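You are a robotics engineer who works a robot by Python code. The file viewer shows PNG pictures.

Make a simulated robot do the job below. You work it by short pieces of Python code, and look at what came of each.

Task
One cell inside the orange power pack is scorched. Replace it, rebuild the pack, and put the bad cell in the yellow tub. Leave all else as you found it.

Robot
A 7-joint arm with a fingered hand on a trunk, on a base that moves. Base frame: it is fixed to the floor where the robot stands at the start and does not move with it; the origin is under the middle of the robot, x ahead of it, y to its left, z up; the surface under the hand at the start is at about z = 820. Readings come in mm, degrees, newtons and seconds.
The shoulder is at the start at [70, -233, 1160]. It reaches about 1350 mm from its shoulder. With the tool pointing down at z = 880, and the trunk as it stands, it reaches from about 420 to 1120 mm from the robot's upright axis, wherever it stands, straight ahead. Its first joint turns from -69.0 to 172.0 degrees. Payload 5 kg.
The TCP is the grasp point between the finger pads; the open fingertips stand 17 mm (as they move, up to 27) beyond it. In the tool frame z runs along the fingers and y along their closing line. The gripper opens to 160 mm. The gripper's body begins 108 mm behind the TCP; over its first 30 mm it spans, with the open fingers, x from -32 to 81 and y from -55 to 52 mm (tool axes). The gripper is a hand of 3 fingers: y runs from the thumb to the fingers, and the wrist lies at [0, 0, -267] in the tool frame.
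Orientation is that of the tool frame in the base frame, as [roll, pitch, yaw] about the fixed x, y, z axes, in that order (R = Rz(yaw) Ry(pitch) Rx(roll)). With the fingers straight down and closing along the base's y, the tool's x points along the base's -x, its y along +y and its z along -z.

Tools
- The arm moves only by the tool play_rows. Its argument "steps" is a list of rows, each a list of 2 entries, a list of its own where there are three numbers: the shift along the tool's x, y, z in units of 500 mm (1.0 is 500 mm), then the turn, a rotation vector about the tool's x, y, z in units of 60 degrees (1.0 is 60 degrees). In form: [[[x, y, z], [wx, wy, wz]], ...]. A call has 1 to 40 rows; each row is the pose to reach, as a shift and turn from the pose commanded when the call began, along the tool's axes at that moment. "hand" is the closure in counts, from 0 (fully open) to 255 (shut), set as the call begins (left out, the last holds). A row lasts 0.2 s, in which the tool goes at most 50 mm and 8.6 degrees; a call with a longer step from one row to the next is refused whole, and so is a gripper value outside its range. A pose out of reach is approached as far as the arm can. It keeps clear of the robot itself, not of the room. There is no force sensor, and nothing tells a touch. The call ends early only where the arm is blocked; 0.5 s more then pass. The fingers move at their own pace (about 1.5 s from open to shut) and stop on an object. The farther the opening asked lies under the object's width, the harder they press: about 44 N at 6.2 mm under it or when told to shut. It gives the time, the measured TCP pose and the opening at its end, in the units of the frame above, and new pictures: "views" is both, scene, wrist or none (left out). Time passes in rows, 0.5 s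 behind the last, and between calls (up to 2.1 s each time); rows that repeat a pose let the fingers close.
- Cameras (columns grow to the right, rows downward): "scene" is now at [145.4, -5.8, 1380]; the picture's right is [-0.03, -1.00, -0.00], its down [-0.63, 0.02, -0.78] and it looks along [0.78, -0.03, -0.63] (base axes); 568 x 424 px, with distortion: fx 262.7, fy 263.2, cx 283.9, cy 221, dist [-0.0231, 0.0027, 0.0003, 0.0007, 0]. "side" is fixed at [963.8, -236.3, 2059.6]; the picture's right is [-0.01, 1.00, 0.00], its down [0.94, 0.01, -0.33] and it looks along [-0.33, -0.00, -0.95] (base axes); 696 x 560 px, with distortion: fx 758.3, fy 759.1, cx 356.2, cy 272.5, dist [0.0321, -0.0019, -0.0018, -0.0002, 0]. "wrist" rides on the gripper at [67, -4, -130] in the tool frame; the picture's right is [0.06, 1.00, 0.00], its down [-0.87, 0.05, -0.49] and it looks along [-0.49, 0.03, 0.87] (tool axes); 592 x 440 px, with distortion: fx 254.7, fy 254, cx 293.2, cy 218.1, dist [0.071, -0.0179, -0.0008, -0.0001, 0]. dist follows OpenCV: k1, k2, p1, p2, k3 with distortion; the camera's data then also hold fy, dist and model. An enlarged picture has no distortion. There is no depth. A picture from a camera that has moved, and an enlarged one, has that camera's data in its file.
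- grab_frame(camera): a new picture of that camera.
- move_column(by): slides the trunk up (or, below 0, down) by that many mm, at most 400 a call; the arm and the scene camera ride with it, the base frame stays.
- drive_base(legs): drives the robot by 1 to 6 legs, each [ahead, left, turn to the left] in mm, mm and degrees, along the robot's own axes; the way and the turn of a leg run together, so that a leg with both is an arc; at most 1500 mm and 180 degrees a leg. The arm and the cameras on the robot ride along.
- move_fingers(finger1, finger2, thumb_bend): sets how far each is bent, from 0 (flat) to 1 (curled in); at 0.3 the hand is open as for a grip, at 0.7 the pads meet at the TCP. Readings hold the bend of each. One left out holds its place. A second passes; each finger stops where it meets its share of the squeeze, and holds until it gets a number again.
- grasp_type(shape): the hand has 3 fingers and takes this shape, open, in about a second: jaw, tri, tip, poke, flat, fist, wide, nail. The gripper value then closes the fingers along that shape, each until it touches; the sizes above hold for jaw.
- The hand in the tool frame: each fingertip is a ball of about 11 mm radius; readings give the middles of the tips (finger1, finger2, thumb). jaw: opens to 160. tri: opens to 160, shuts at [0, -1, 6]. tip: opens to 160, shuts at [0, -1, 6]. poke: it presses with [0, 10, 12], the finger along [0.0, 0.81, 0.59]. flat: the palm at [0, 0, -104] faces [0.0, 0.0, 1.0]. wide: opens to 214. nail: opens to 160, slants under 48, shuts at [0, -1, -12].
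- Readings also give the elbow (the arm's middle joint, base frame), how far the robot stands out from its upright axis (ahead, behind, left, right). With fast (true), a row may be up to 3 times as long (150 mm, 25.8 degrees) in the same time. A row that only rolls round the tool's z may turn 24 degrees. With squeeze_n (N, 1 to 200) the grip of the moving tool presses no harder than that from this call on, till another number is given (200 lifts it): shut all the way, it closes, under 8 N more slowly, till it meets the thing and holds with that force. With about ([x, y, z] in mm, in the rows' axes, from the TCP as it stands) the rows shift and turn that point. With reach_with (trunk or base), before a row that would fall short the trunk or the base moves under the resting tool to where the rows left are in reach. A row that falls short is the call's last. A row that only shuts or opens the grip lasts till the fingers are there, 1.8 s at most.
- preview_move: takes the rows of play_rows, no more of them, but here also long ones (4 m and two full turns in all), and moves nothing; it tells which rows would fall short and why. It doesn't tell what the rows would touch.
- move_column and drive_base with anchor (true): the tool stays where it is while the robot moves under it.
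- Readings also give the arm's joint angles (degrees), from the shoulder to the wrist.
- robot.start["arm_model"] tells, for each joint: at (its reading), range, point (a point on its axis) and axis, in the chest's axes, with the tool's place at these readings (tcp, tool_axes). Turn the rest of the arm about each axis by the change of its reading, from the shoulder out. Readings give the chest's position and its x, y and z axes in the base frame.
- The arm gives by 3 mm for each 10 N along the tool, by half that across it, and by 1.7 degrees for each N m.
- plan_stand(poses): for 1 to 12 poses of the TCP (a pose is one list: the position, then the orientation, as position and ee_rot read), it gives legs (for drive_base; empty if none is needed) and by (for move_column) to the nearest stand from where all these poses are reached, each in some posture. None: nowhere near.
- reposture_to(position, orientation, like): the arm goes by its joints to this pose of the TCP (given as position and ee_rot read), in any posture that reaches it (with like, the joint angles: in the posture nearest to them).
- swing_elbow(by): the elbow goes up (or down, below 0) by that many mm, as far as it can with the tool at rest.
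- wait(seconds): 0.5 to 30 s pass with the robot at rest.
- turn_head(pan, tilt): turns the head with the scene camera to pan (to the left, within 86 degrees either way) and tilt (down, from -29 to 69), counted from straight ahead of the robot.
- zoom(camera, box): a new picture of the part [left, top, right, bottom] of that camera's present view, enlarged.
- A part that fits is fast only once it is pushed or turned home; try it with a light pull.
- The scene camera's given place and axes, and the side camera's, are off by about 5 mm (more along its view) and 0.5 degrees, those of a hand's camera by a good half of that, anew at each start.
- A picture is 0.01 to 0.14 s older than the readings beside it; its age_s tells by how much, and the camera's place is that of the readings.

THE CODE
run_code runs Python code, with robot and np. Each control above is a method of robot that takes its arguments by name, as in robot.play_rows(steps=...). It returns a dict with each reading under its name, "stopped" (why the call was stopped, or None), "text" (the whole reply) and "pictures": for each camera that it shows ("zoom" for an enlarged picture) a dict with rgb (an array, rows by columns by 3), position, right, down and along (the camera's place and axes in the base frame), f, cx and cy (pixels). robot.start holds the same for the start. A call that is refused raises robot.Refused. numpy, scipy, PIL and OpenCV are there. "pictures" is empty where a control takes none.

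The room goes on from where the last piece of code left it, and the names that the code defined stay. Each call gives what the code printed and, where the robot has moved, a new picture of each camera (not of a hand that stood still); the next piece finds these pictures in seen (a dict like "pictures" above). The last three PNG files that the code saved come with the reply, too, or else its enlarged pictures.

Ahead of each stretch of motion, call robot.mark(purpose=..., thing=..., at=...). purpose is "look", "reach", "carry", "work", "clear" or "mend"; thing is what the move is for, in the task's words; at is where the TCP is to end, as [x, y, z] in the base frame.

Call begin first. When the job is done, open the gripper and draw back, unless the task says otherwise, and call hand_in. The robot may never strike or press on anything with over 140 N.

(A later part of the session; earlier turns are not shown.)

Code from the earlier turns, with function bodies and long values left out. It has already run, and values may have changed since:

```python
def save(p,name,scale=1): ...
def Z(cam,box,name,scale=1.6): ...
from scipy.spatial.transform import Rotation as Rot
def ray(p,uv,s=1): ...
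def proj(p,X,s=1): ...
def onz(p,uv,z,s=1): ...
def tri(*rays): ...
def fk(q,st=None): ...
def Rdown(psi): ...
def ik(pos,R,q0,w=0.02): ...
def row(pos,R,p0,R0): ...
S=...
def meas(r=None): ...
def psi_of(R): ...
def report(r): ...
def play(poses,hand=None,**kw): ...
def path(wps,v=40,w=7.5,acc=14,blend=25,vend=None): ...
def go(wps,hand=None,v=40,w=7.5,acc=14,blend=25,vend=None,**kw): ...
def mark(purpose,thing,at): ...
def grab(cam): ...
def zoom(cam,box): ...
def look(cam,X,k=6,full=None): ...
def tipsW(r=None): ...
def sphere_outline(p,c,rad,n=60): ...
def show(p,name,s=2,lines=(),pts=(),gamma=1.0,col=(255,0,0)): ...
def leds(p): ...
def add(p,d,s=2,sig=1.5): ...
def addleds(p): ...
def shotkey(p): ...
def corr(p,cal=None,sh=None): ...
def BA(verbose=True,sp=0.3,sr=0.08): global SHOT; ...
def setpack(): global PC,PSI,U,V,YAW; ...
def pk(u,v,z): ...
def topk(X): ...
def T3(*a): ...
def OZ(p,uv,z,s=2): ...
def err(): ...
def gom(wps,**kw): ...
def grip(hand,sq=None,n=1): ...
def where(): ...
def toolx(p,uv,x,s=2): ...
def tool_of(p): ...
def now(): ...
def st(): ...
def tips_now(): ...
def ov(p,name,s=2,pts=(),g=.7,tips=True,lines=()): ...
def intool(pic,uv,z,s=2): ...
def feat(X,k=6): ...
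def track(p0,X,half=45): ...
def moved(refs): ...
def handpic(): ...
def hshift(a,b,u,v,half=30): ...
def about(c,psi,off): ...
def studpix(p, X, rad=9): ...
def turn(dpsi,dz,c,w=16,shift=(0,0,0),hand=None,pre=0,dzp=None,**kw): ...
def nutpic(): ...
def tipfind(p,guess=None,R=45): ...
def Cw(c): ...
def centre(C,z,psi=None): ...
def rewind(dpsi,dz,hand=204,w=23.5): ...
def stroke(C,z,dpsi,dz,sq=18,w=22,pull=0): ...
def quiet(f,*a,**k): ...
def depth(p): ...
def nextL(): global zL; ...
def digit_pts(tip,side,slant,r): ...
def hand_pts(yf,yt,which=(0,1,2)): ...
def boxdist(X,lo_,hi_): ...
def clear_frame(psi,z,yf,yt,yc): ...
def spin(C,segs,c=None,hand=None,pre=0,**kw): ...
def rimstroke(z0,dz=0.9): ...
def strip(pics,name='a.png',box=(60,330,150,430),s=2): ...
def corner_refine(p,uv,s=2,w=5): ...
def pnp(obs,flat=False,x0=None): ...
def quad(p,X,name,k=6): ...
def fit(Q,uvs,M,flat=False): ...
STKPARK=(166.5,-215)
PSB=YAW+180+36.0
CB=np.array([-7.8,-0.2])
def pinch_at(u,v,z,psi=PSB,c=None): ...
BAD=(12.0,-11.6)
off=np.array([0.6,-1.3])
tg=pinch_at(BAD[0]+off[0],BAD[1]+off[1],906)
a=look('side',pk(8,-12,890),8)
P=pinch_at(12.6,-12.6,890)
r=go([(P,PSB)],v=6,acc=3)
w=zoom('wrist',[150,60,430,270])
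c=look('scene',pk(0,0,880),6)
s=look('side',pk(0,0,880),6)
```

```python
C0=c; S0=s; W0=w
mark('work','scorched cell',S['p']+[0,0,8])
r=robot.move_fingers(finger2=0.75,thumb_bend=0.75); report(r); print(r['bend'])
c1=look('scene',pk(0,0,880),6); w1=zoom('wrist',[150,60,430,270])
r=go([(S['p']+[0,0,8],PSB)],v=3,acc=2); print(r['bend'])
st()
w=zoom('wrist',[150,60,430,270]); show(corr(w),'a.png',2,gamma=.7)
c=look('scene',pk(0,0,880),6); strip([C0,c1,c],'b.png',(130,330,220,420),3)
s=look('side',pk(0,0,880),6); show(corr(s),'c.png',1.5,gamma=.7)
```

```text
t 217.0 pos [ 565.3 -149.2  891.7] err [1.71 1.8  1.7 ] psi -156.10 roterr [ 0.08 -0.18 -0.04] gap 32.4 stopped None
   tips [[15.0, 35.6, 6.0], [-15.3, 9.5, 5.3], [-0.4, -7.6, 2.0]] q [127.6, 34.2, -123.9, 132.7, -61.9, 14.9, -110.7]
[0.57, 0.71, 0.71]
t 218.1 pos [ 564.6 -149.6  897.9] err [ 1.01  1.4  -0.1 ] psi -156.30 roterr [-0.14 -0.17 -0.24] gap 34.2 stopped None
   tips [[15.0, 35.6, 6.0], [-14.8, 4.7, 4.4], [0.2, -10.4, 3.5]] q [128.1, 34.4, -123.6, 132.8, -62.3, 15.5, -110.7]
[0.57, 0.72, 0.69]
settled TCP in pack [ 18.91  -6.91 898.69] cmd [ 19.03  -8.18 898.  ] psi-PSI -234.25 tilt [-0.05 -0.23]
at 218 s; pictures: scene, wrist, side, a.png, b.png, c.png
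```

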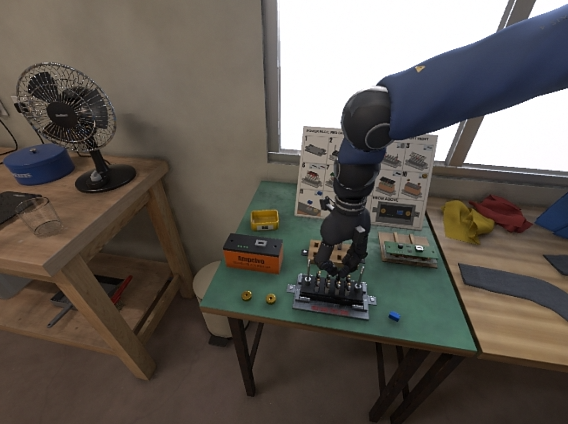

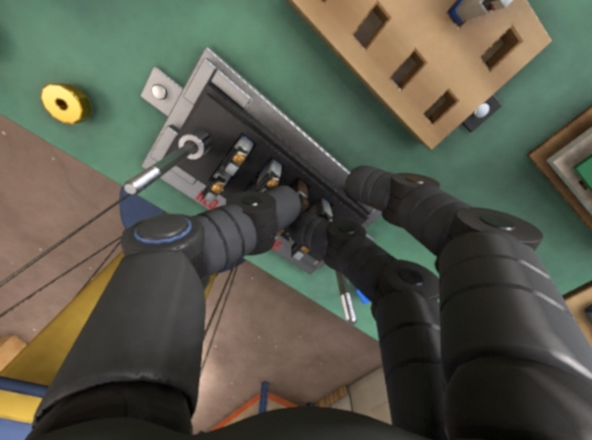

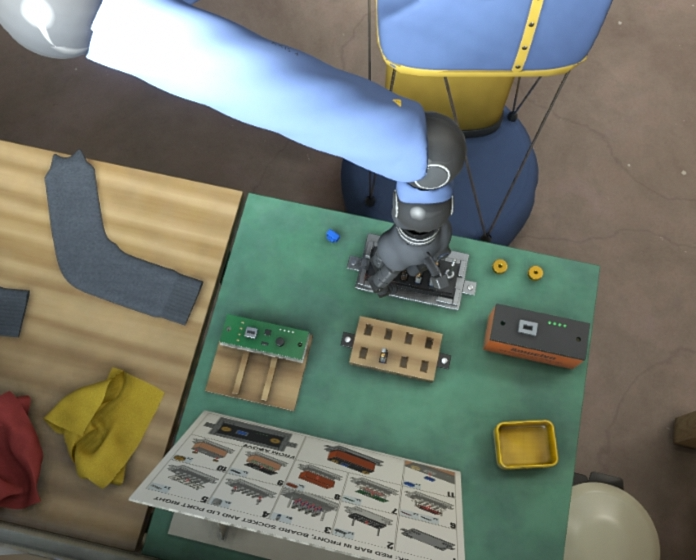

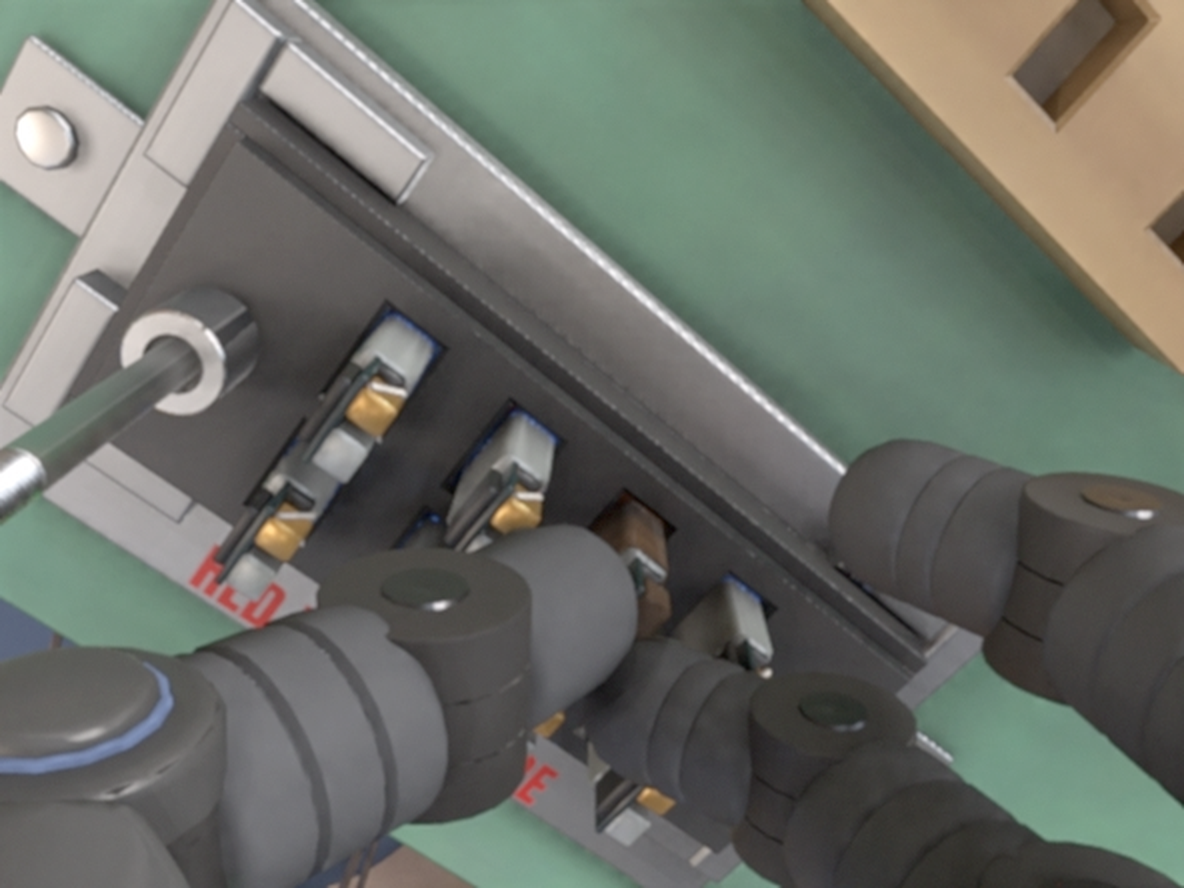

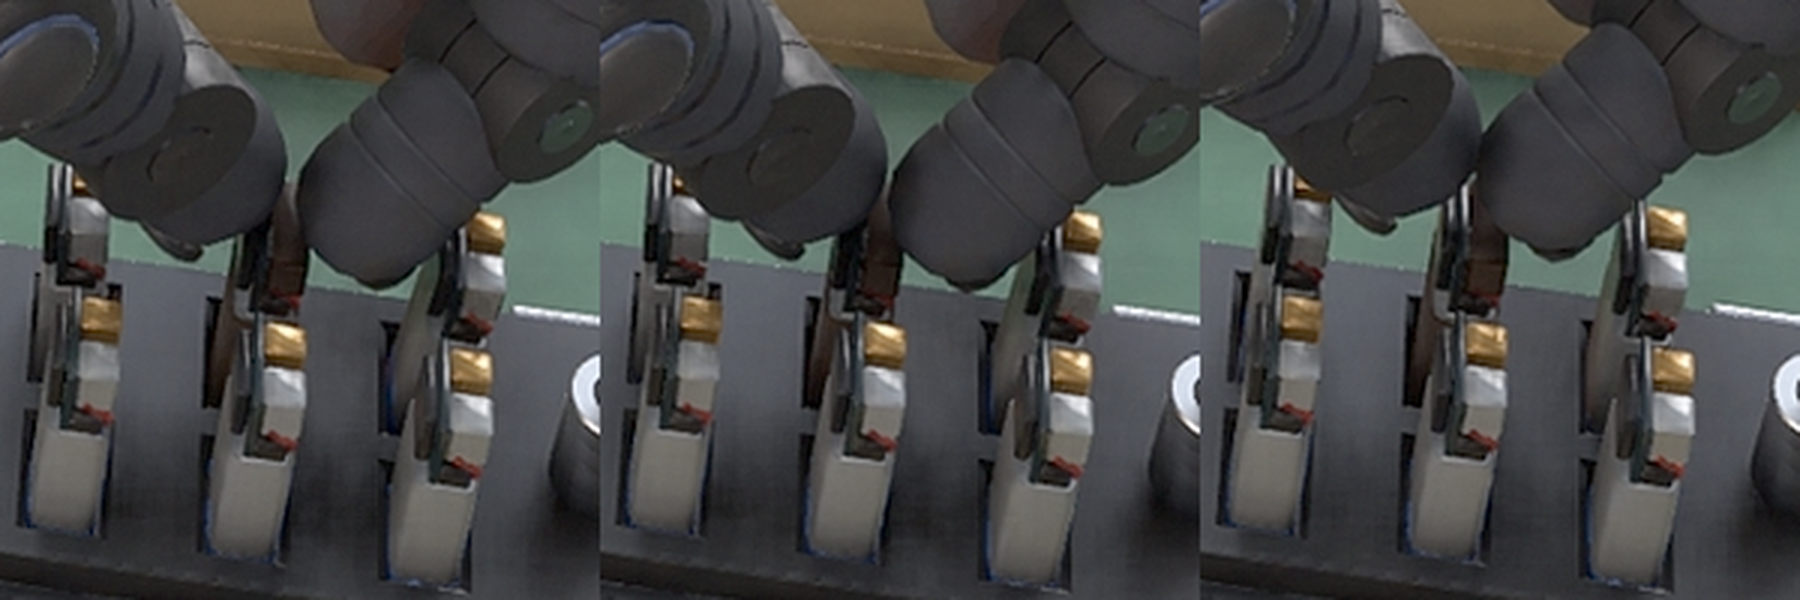

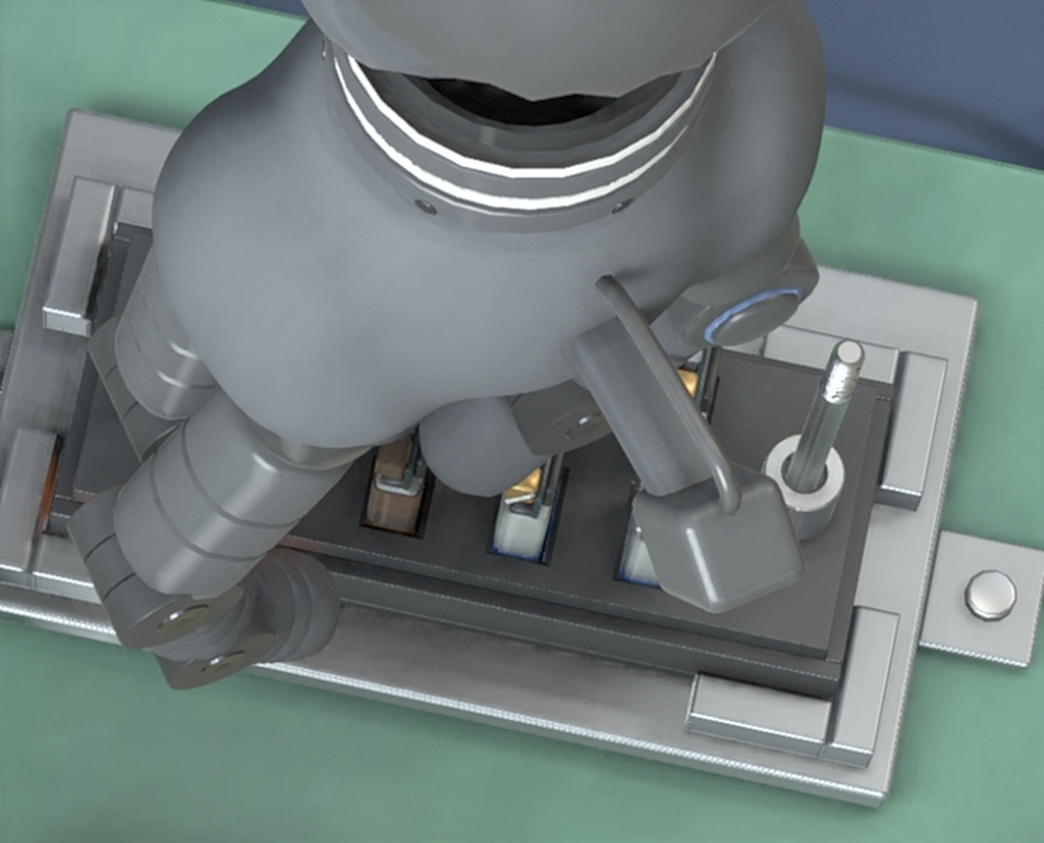

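```python
def Rt(psi,tau): return Rdown(psi)@Rot.from_euler('x',-tau,degrees=True).as_matrix()
CELLS={(su,v):((su*12-8.25,v-4.25,834.5),(su*12+8.25,v+4.25,882)) for su in(-1,1) for v in(-35.6,-11.6,12.4,36.4)}
def digit2(tip,side,slant,r):
    out=digit_pts(tip,side,slant,r)
    j=out[5][0]; k=np.array([tip[0],side*52,-50.]) if abs(tip[1])<30 else np.array([tip[0],side*62,-55.])
    return out+[(j+(k-j)*a,13) for a in np.linspace(0,1,6)]+[(k+(np.array([tip[0],side*35,-100.])-k)*a,14) for a in np.linspace(0,1,6)]
def check(p,R,y1,y2,yt,sl2=15):
    D={'f1':digit2((15,y1,6),1,46,10.3),'f2':digit2((-15,y2,6),1,sl2,10.3),'th':digit2((0,yt,5),-1,29,11)}
    for n,d in D.items():
        res={k:round(min(boxdist(p+R@c,*b)-r for c,r in d),1) for k,b in CELLS.items()}
        st_={sv:round(min(boxdist(p+R@c,(0,sv,850),(0,sv,935.6))-r-3 for c,r in d),1) for sv in(-60,60)}
        print(n,topk(p+R@d[0][0]),{k:v for k,v in res.items() if v<5},st_)
PSA=PSI+32; RA=Rt(PSA,15.5); F1=np.array([15,11,6.])
pA=pk(16.5,-23.6,884.5)-RA@F1
check(pA,RA,11,62,-12.3); check(pA,RA,11,62,-18)
print(topk(pA))
offw=pk(0.6,-1.3,0)-pk(0,0,0)+[0,0,-0.8]
wps=[(S['p']+[0,0,35],PSB),(pA+[0,0,70],Rt(PSA+50,7)),(pA+offw+[0,0,24],RA)]
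ps=path(wps,30,9)
print(len(ps))
for p_,R_ in ps:
    d=digit2((15,35.6,6),1,35,10.3)+digit2((-15,5,4.4),1,48,10.3)+digit2((0,-10.4,4),-1,29,11)
    print(topk(p_),round(psi_of(R_)),[round(min(boxdist(p_+R_@c,(0,sv,850),(0,sv,935.6))-r-3 for c,r in d),1) for sv in(-60,60)],round(min((p_+R_@c)[2]-r for c,r in d),1))
print(robot.preview_move(steps=[row(p_,R_,S['p'],S['R']) for p_,R_ in ps+[(pA,RA)]])['text'])
```

```text
f1 [ 16.5 -23.6 884.5] {(1, -35.6): np.float64(-2.2), (1, -11.6): np.float64(-2.2)} {-60: np.float64(9.3), 60: np.float64(71.9)}
f2 [-41.08 -24.2  898.13] {} {-60: np.float64(37.0), 60: np.float64(60.1)}
th [ 27.82   1.16 879.24] {(1, -11.6): np.float64(0.4), (1, 12.4): np.float64(-0.7)} {-60: np.float64(53.2), 60: np.float64(49.5)}
f1 [ 16.5 -23.6 884.5] {(1, -35.6): np.float64(-2.2), (1, -11.6): np.float64(-2.2)} {-60: np.float64(9.3), 60: np.float64(71.9)}
f2 [-41.08 -24.2  898.13] {} {-60: np.float64(37.0), 60: np.float64(60.1)}
th [ 32.48   4.07 877.71] {(1, 12.4): np.float64(1.9)} {-60: np.float64(57.8), 60: np.float64(50.6)}
[ 18.9   -4.41 887.34]
14
[ 19.03  -8.18 906.28] -156 [np.float64(14.9), np.float64(18.2)] 886.6
[ 19.02  -8.02 927.7 ] -156 [np.float64(16.0), np.float64(30.3)] 908.0
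[ 19.    -7.45 937.71] -165 [np.float64(17.6), np.float64(32.6)] 918.7
[ 18.98  -6.72 942.43] -173 [np.float64(19.8), np.float64(33.4)] 923.9
[ 18.95  -5.99 947.15] 178 [np.float64(23.7), np.float64(35.6)] 928.3
[ 18.93  -5.26 951.87] 170 [np.float64(28.8), np.float64(38.5)] 932.8
[ 18.92  -4.67 954.72] 161 [np.float64(24.4), np.float64(41.1)] 935.4
[ 18.99  -4.6  950.65] 153 [np.float64(18.0), np.float64(40.3)] 931.0
[ 19.09  -4.82 942.68] 144 [np.float64(11.4), np.float64(38.8)] 922.7
[ 19.19  -5.04 934.71] 136 [np.float64(5.7), np.float64(39.6)] 914.4
[ 19.29  -5.26 926.74] 127 [np.float64(1.9), np.float64(42.3)] 906.2
[ 19.39  -5.48 918.77] 119 [np.float64(1.5), np.float64(44.9)] 898.0
[ 19.47  -5.65 912.84] 112 [np.float64(3.5), np.float64(43.7)] 891.9
[ 19.5   -5.71 910.54] 110 [np.float64(5.0), np.float64(43.2)] 889.5
every row is in reach
fingertips at the last pose, as now bent (base frame): [[535.0, -172.0, 892.0], [554.0, -134.0, 886.0], [573.0, -143.0, 883.0]]
at 218 s; pictures: scene, wrist, side
```

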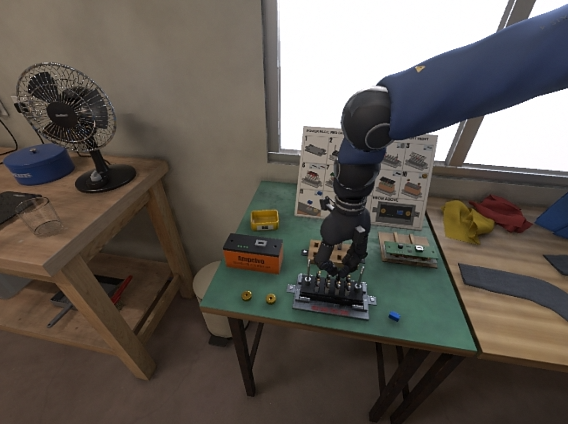

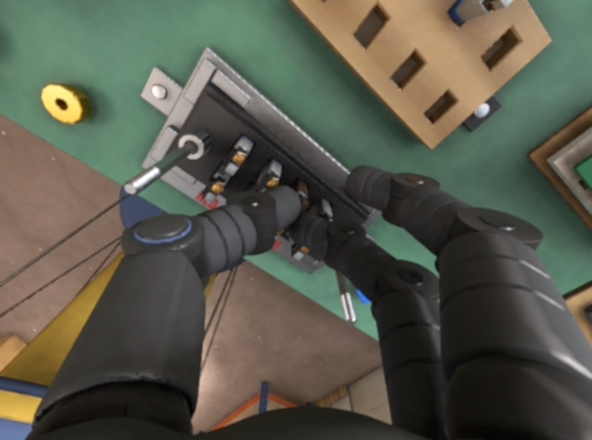

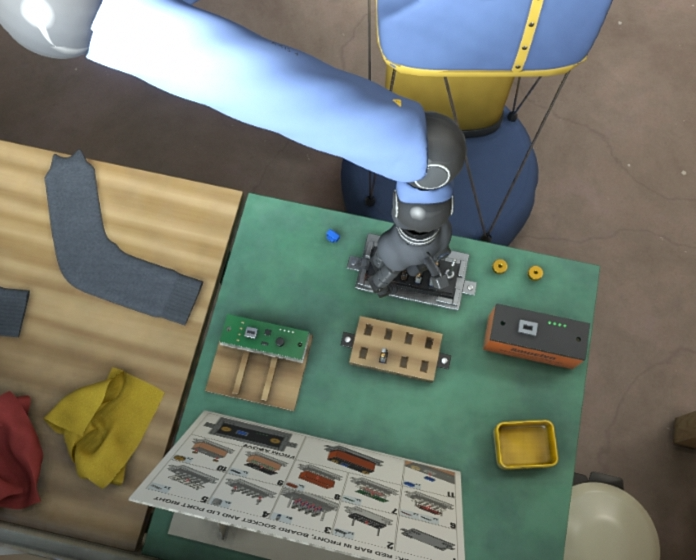

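```python
PSA=PSI+31.5; RA=Rt(PSA,16); pA=pk(16.3,-23.6,884.5)-RA@F1
mark('mend','scorched cell',pA+offw+[0,0,22])
wps=[(S['p']+[0,0,20],PSB-5),(pA+offw+[0,0,58],Rt(PSA+35,9)),(pA+offw+[0,0,48],RA)]
r=go(wps,hand=235,v=28,w=8,squeeze_n=12)
r=robot.move_fingers(finger1=0.70,finger2=0.45,thumb_bend=0.675); report(r); print(r['bend'])
st()
w=zoom('wrist',[150,60,430,270]); ov(w,'a.png',2)
c=look('scene',pk(0,-10,900),4); ov(c,'b.png',2)
s=look('side',pk(0,-10,900),4); ov(s,'c.png',1.5)
```

```text
t 221.4 pos [ 563.  -146.5  933.7] err [-1.56  2.19 -0.74] psi 109.40 roterr [ 0.03 -0.09 -0.04] gap 12.9 stopped None
   tips [[15.0, 16.8, 4.7], [-15.3, 16.6, 5.8], [0.0, -18.5, 5.1]] q [125.9, 30.2, -120.3, 122.4, -71.7, 34.7, -24.2]
t 222.6 pos [ 563.2 -146.3  933.6] err [-1.36  2.39 -0.84] psi 109.50 roterr [ 0.07 -0.19  0.06] gap 18.0 stopped None
   tips [[14.7, 11.1, 6.0], [-15.0, 38.6, 9.7], [0.0, -18.5, 5.1]] q [125.9, 30.2, -120.3, 122.4, -71.7, 34.7, -24.2]
[0.7, 0.55, 0.67]
settled TCP in pack [ 19.81  -3.2  933.2 ] cmd [ 19.49  -5.72 934.44] psi-PSI 31.57 tilt [-5.44 14.83]
at 223 s; pictures: scene, wrist, side, a.png, b.png, c.png
```

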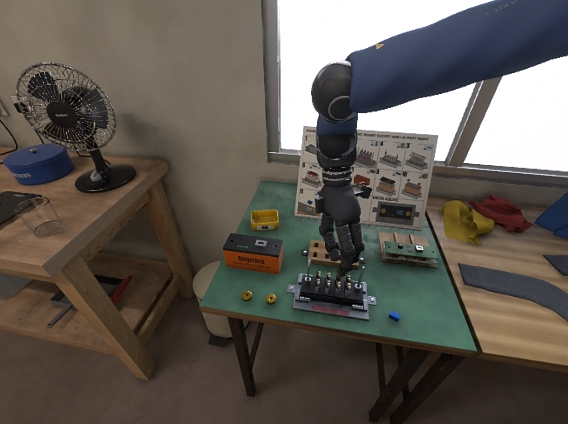

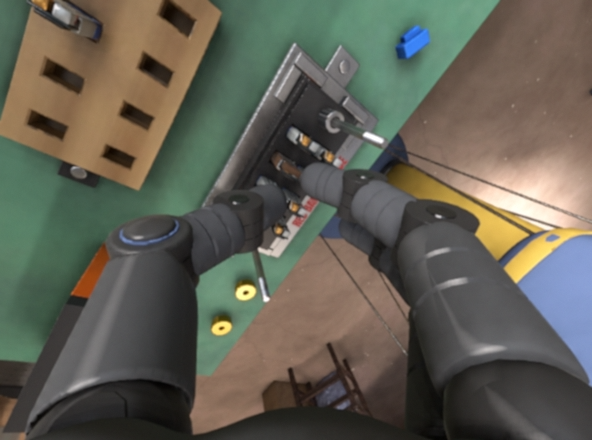

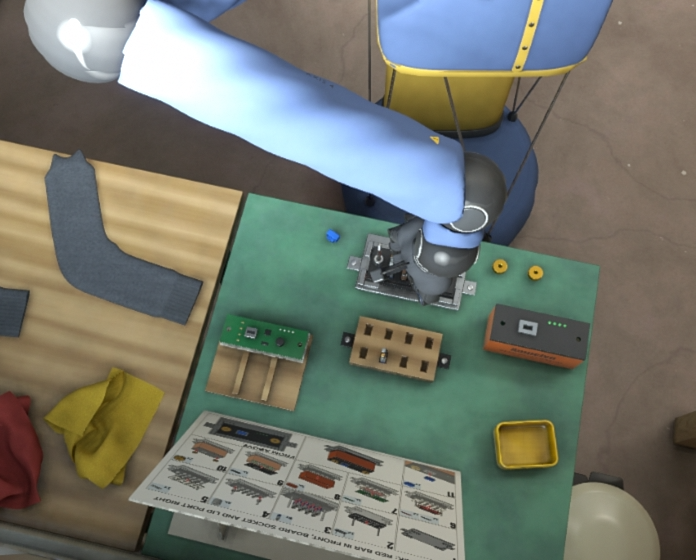

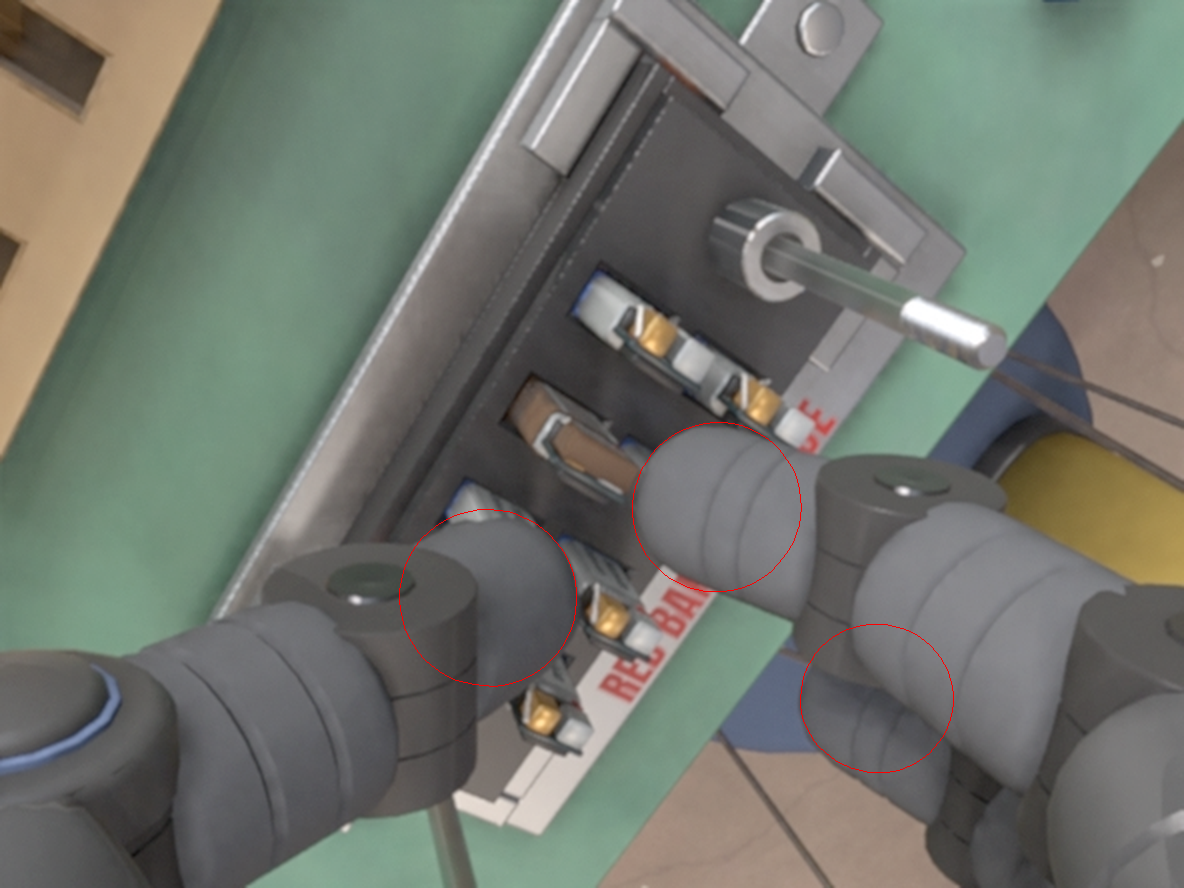

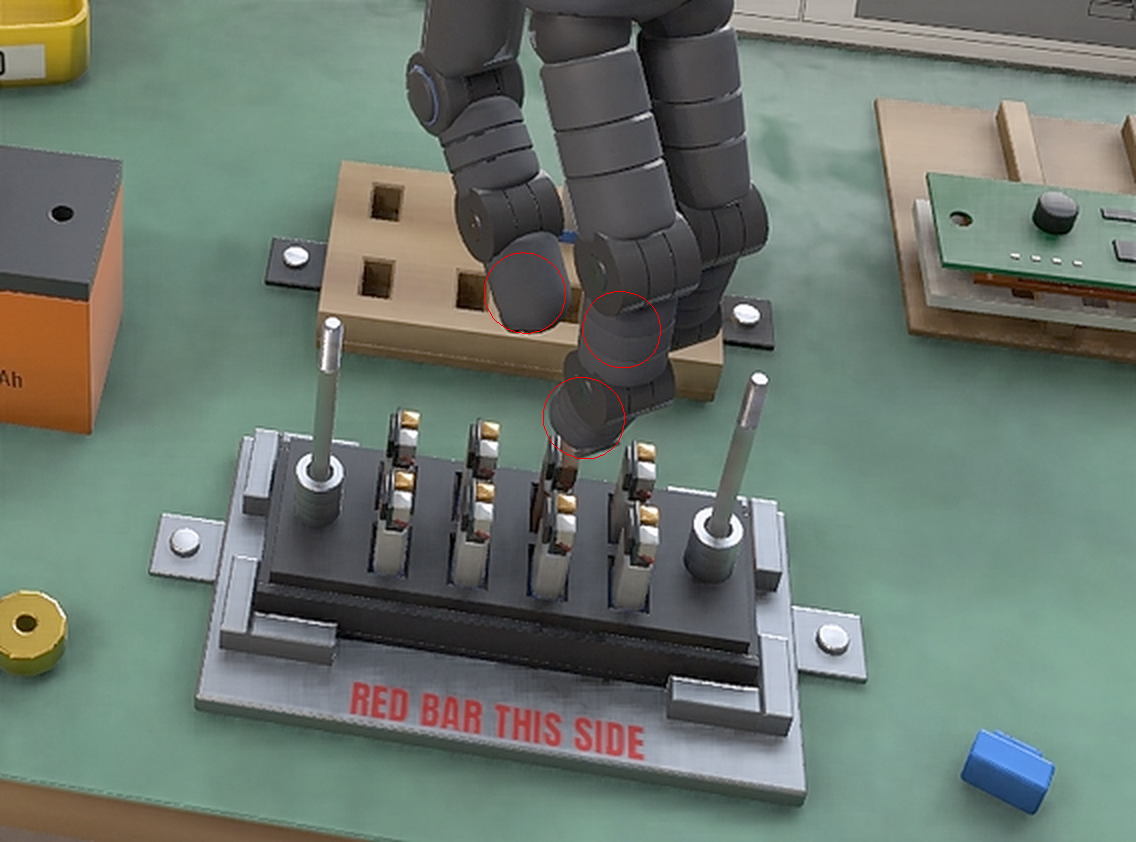

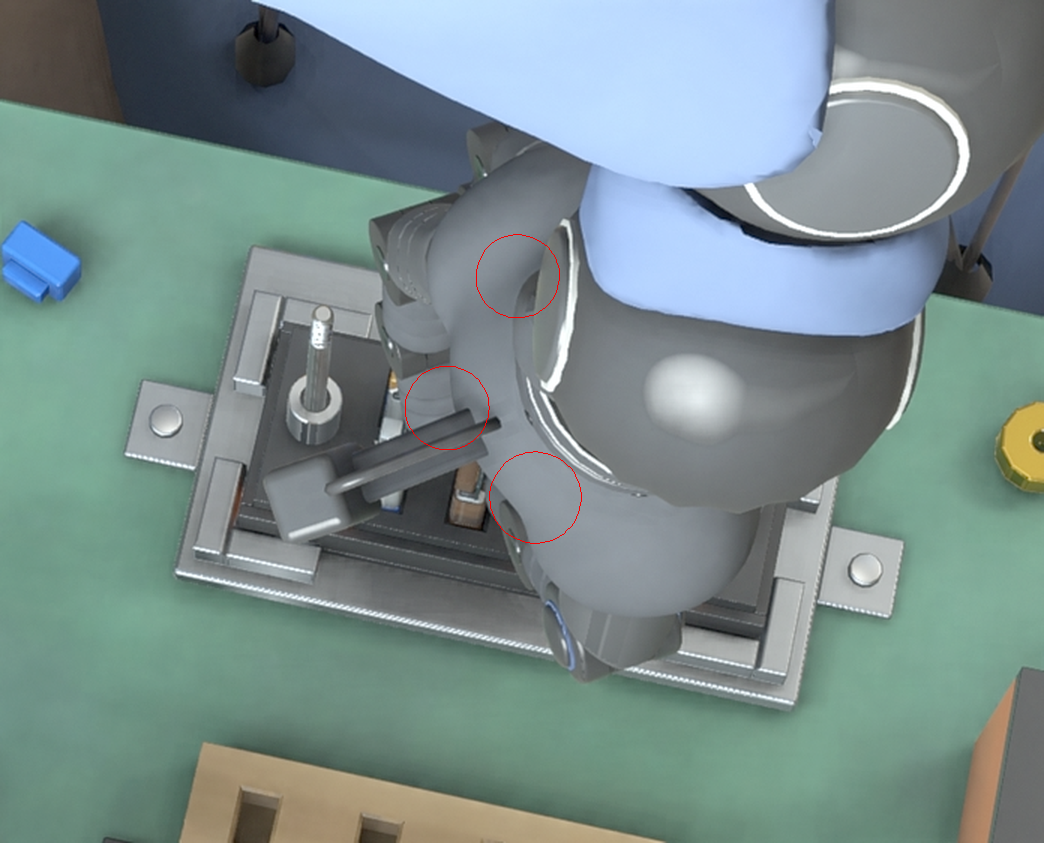

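```python
print(OZ(w,(989,349),935.6))
for uv in [(532,373),(501,423),(600,263),(571,312),(466,479)]: print(OZ(w,uv,850.5))
print(topk(tips_now()[0]),topk(tips_now()[2]))
def boxlines(lo_,hi_):
    L=[]
    for z in (lo_[2],hi_[2]): L.append([pk(lo_[0],lo_[1],z),pk(hi_[0],lo_[1],z),pk(hi_[0],hi_[1],z),pk(lo_[0],hi_[1],z),pk(lo_[0],lo_[1],z)])
    for u in (lo_[0],hi_[0]):
        for v in (lo_[1],hi_[1]): L.append([pk(u,v,lo_[2]),pk(u,v,hi_[2])])
    return L
L=[]
for k,(a,b) in CELLS.items(): L+=boxlines((a[0],a[1],850.5),b)
w2=zoom('wrist',[250,110,370,200]); show(corr(w2),'a.png',2,L,gamma=.7)
```

```text
[  1.19 -57.63 935.6 ]
[ 21.48 -15.52 850.5 ]
[ 21.39  -4.19 850.5 ]
[ 21.69 -39.27 850.5 ]
[ 21.38 -29.01 850.5 ]
[ 21.35   8.94 850.5 ]
[ 17.04 -22.18 930.49] [ 33.8    5.38 923.25]
at 223 s; pictures: a.png
```

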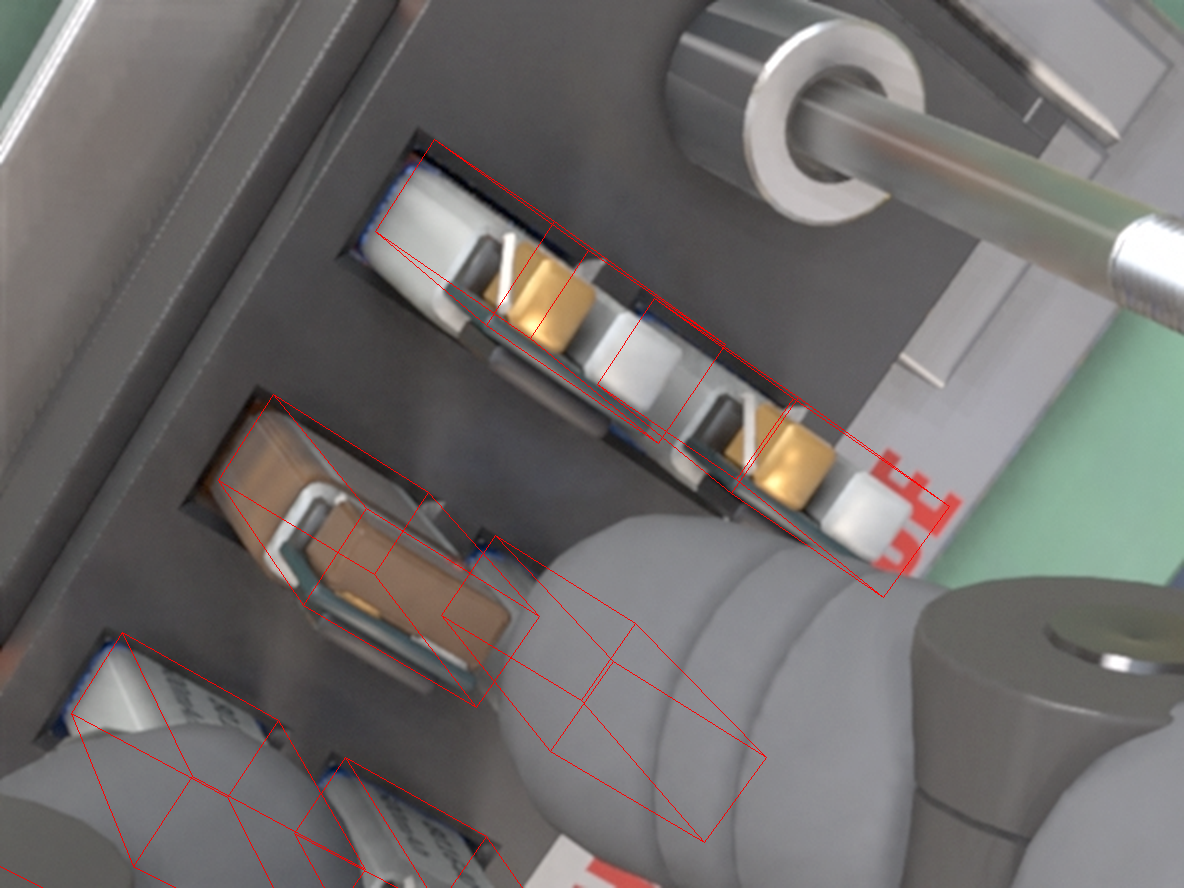

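```python
mark('reach','scorched cell',pA+offw)
r=go([(pA+offw+[0,0,16],RA)],v=10,acc=5); print(r['bend'])
st()
w=zoom('wrist',[200,60,480,270]); ov(w,'a.png',2)
c=look('scene',pk(0,-10,900),4); ov(c,'b.png',2)
s=look('side',pk(0,-10,900),4); ov(s,'c.png',1.5)
```

```text
t 224.1 pos [ 564.1 -148.   903.3] err [-0.46  0.69  0.86] psi 109.40 roterr [ 0.03 -0.09 -0.04] gap 17.9 stopped None
   tips [[14.7, 11.1, 6.0], [-15.6, 59.5, 6.5], [0.0, -18.5, 5.1]] q [123.6, 29.8, -121.4, 122.7, -70.2, 31.7, -23.4]
[0.7, 0.45, 0.67]
settled TCP in pack [ 19.34  -4.38 903.32] cmd [ 19.49  -5.72 902.44] psi-PSI 31.59 tilt [-5.41 14.83]
at 224 s; pictures: scene, wrist, side, a.png, b.png, c.png
```

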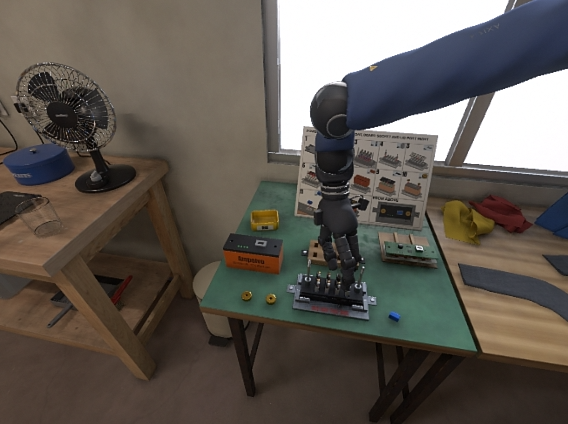

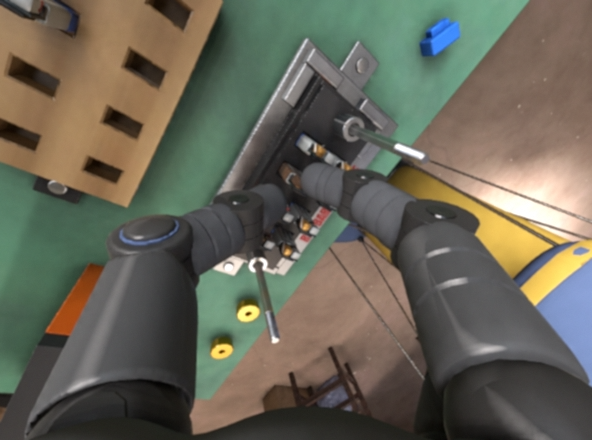

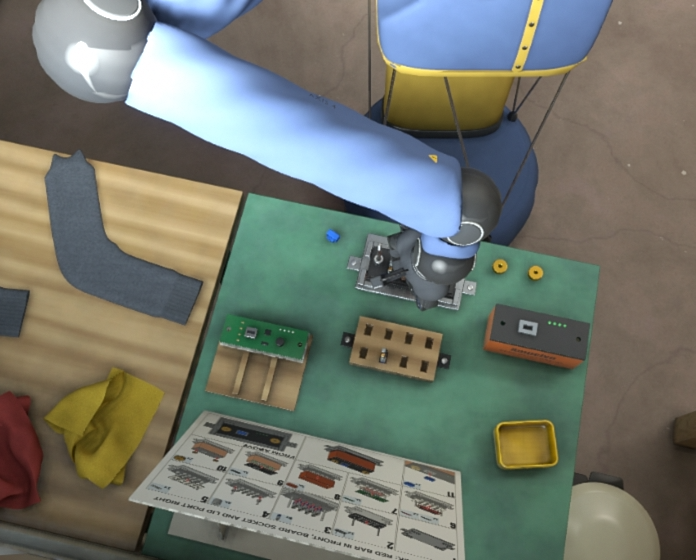

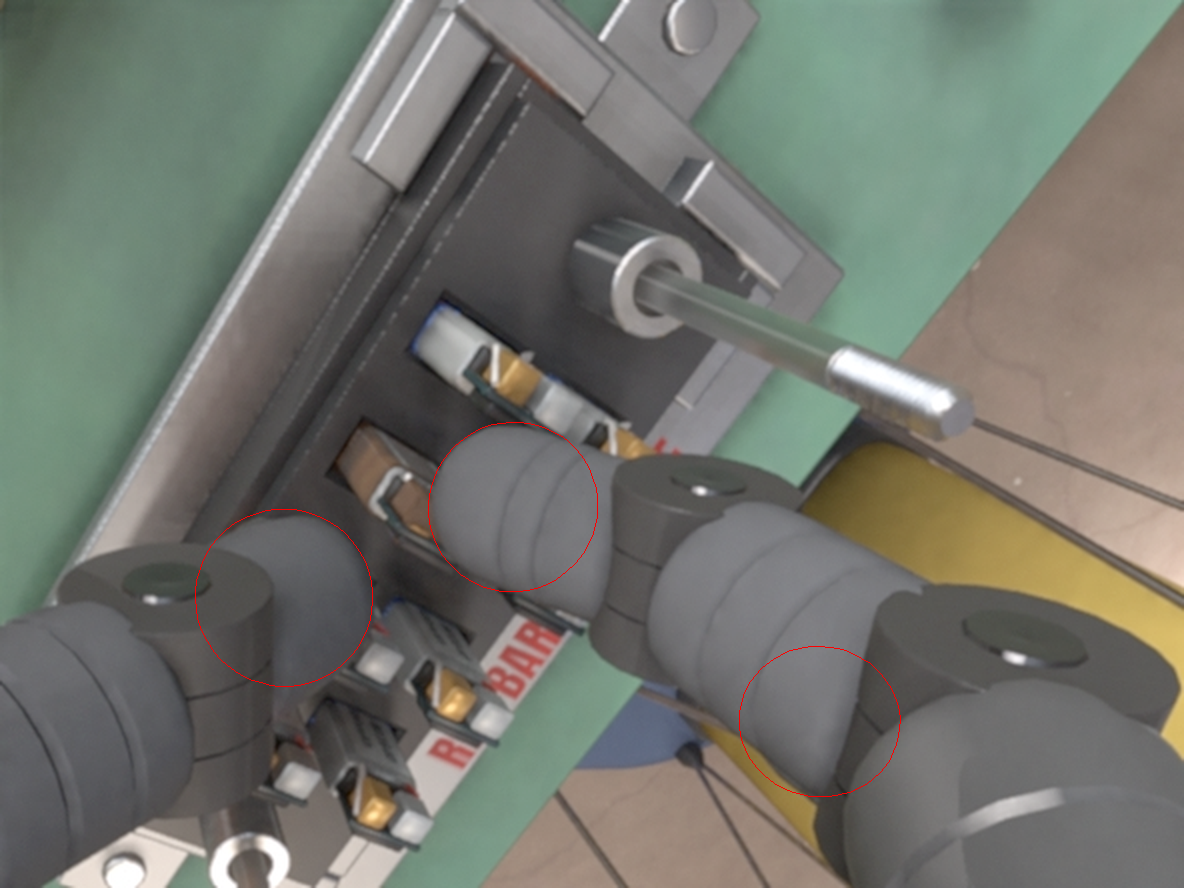

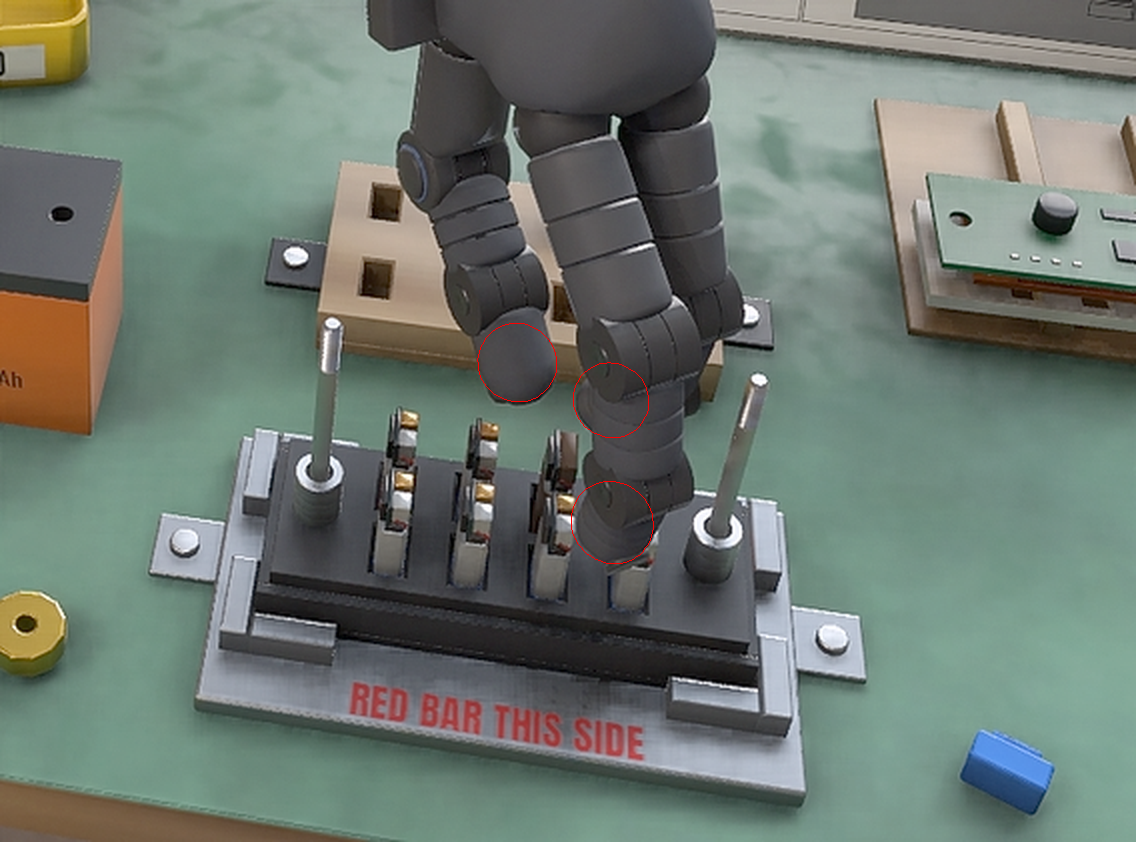

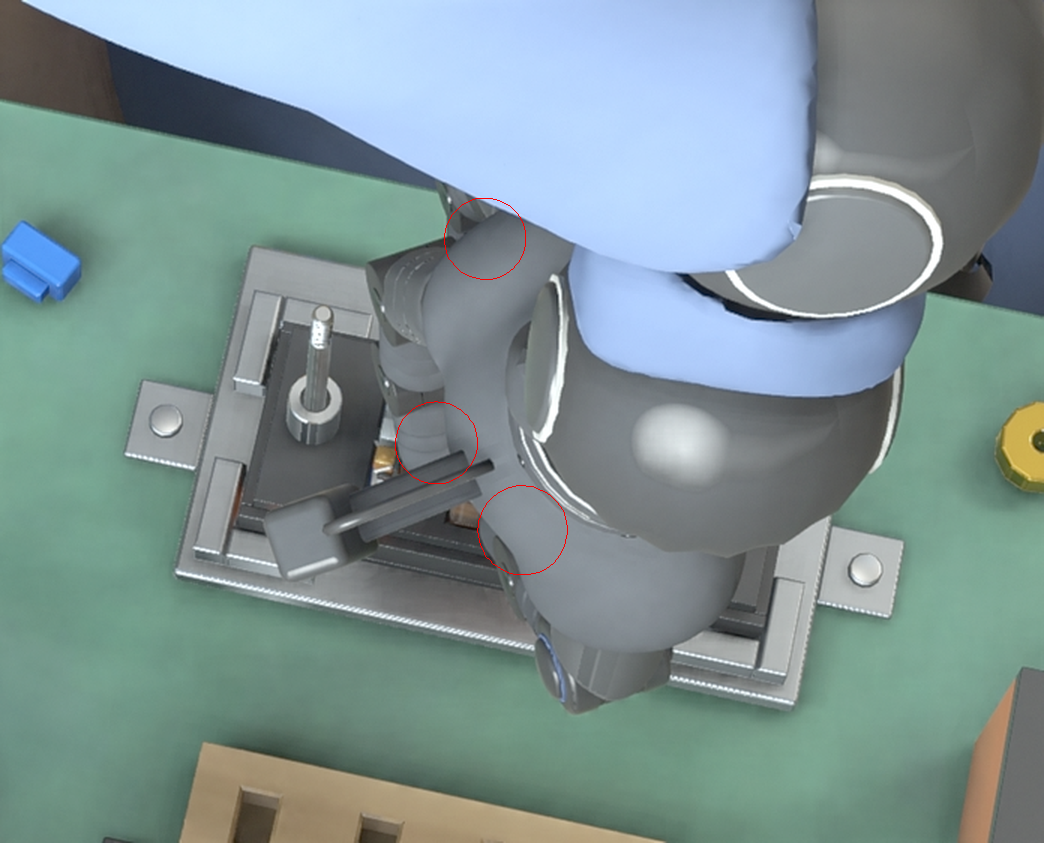

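```python
print(OZ(w,(955,416),935.6))
for uv in [(363,416),(327,474),(445,291),(408,350)]: print(OZ(w,uv,850.5))
r=go([(pA+offw+[0,0,-1],RA)],v=6,acc=3,squeeze_n=3); print(r['bend'])
st(); print(topk(tips_now()[0]),topk(tips_now()[2]))
w=zoom('wrist',[230,120,370,225]); ov(w,'a.png',2)
c=look('scene',pk(0,-10,880),6); ov(c,'b.png',2)
W0=w;C0=c
```

```text
[  0.45 -59.5  935.6 ]
[ 21.74 -16.9  850.5 ]
[ 21.49  -5.26 850.5 ]
[ 21.61 -41.01 850.5 ]
[ 21.42 -30.   850.5 ]
t 225.4 pos [ 564.3 -146.8  885.4] err [-0.26  1.89 -0.04] psi 109.40 roterr [ 0.03 -0.09 -0.04] gap 17.1 stopped None
   tips [[14.9, 9.4, 6.0], [-15.6, 59.5, 6.5], [0.0, -18.5, 5.1]] q [122.1, 29.7, -121.8, 122.5, -69.7, 30.1, -23.3]
[0.7, 0.45, 0.67]
settled TCP in pack [ 19.48  -3.63 885.52] cmd [ 19.49  -5.72 885.44] psi-PSI 31.48 tilt [-5.43 14.89]
[ 18.17 -21.93 882.36] [ 33.48   4.92 875.56]
at 225 s; pictures: scene, wrist, side, a.png, b.png
```

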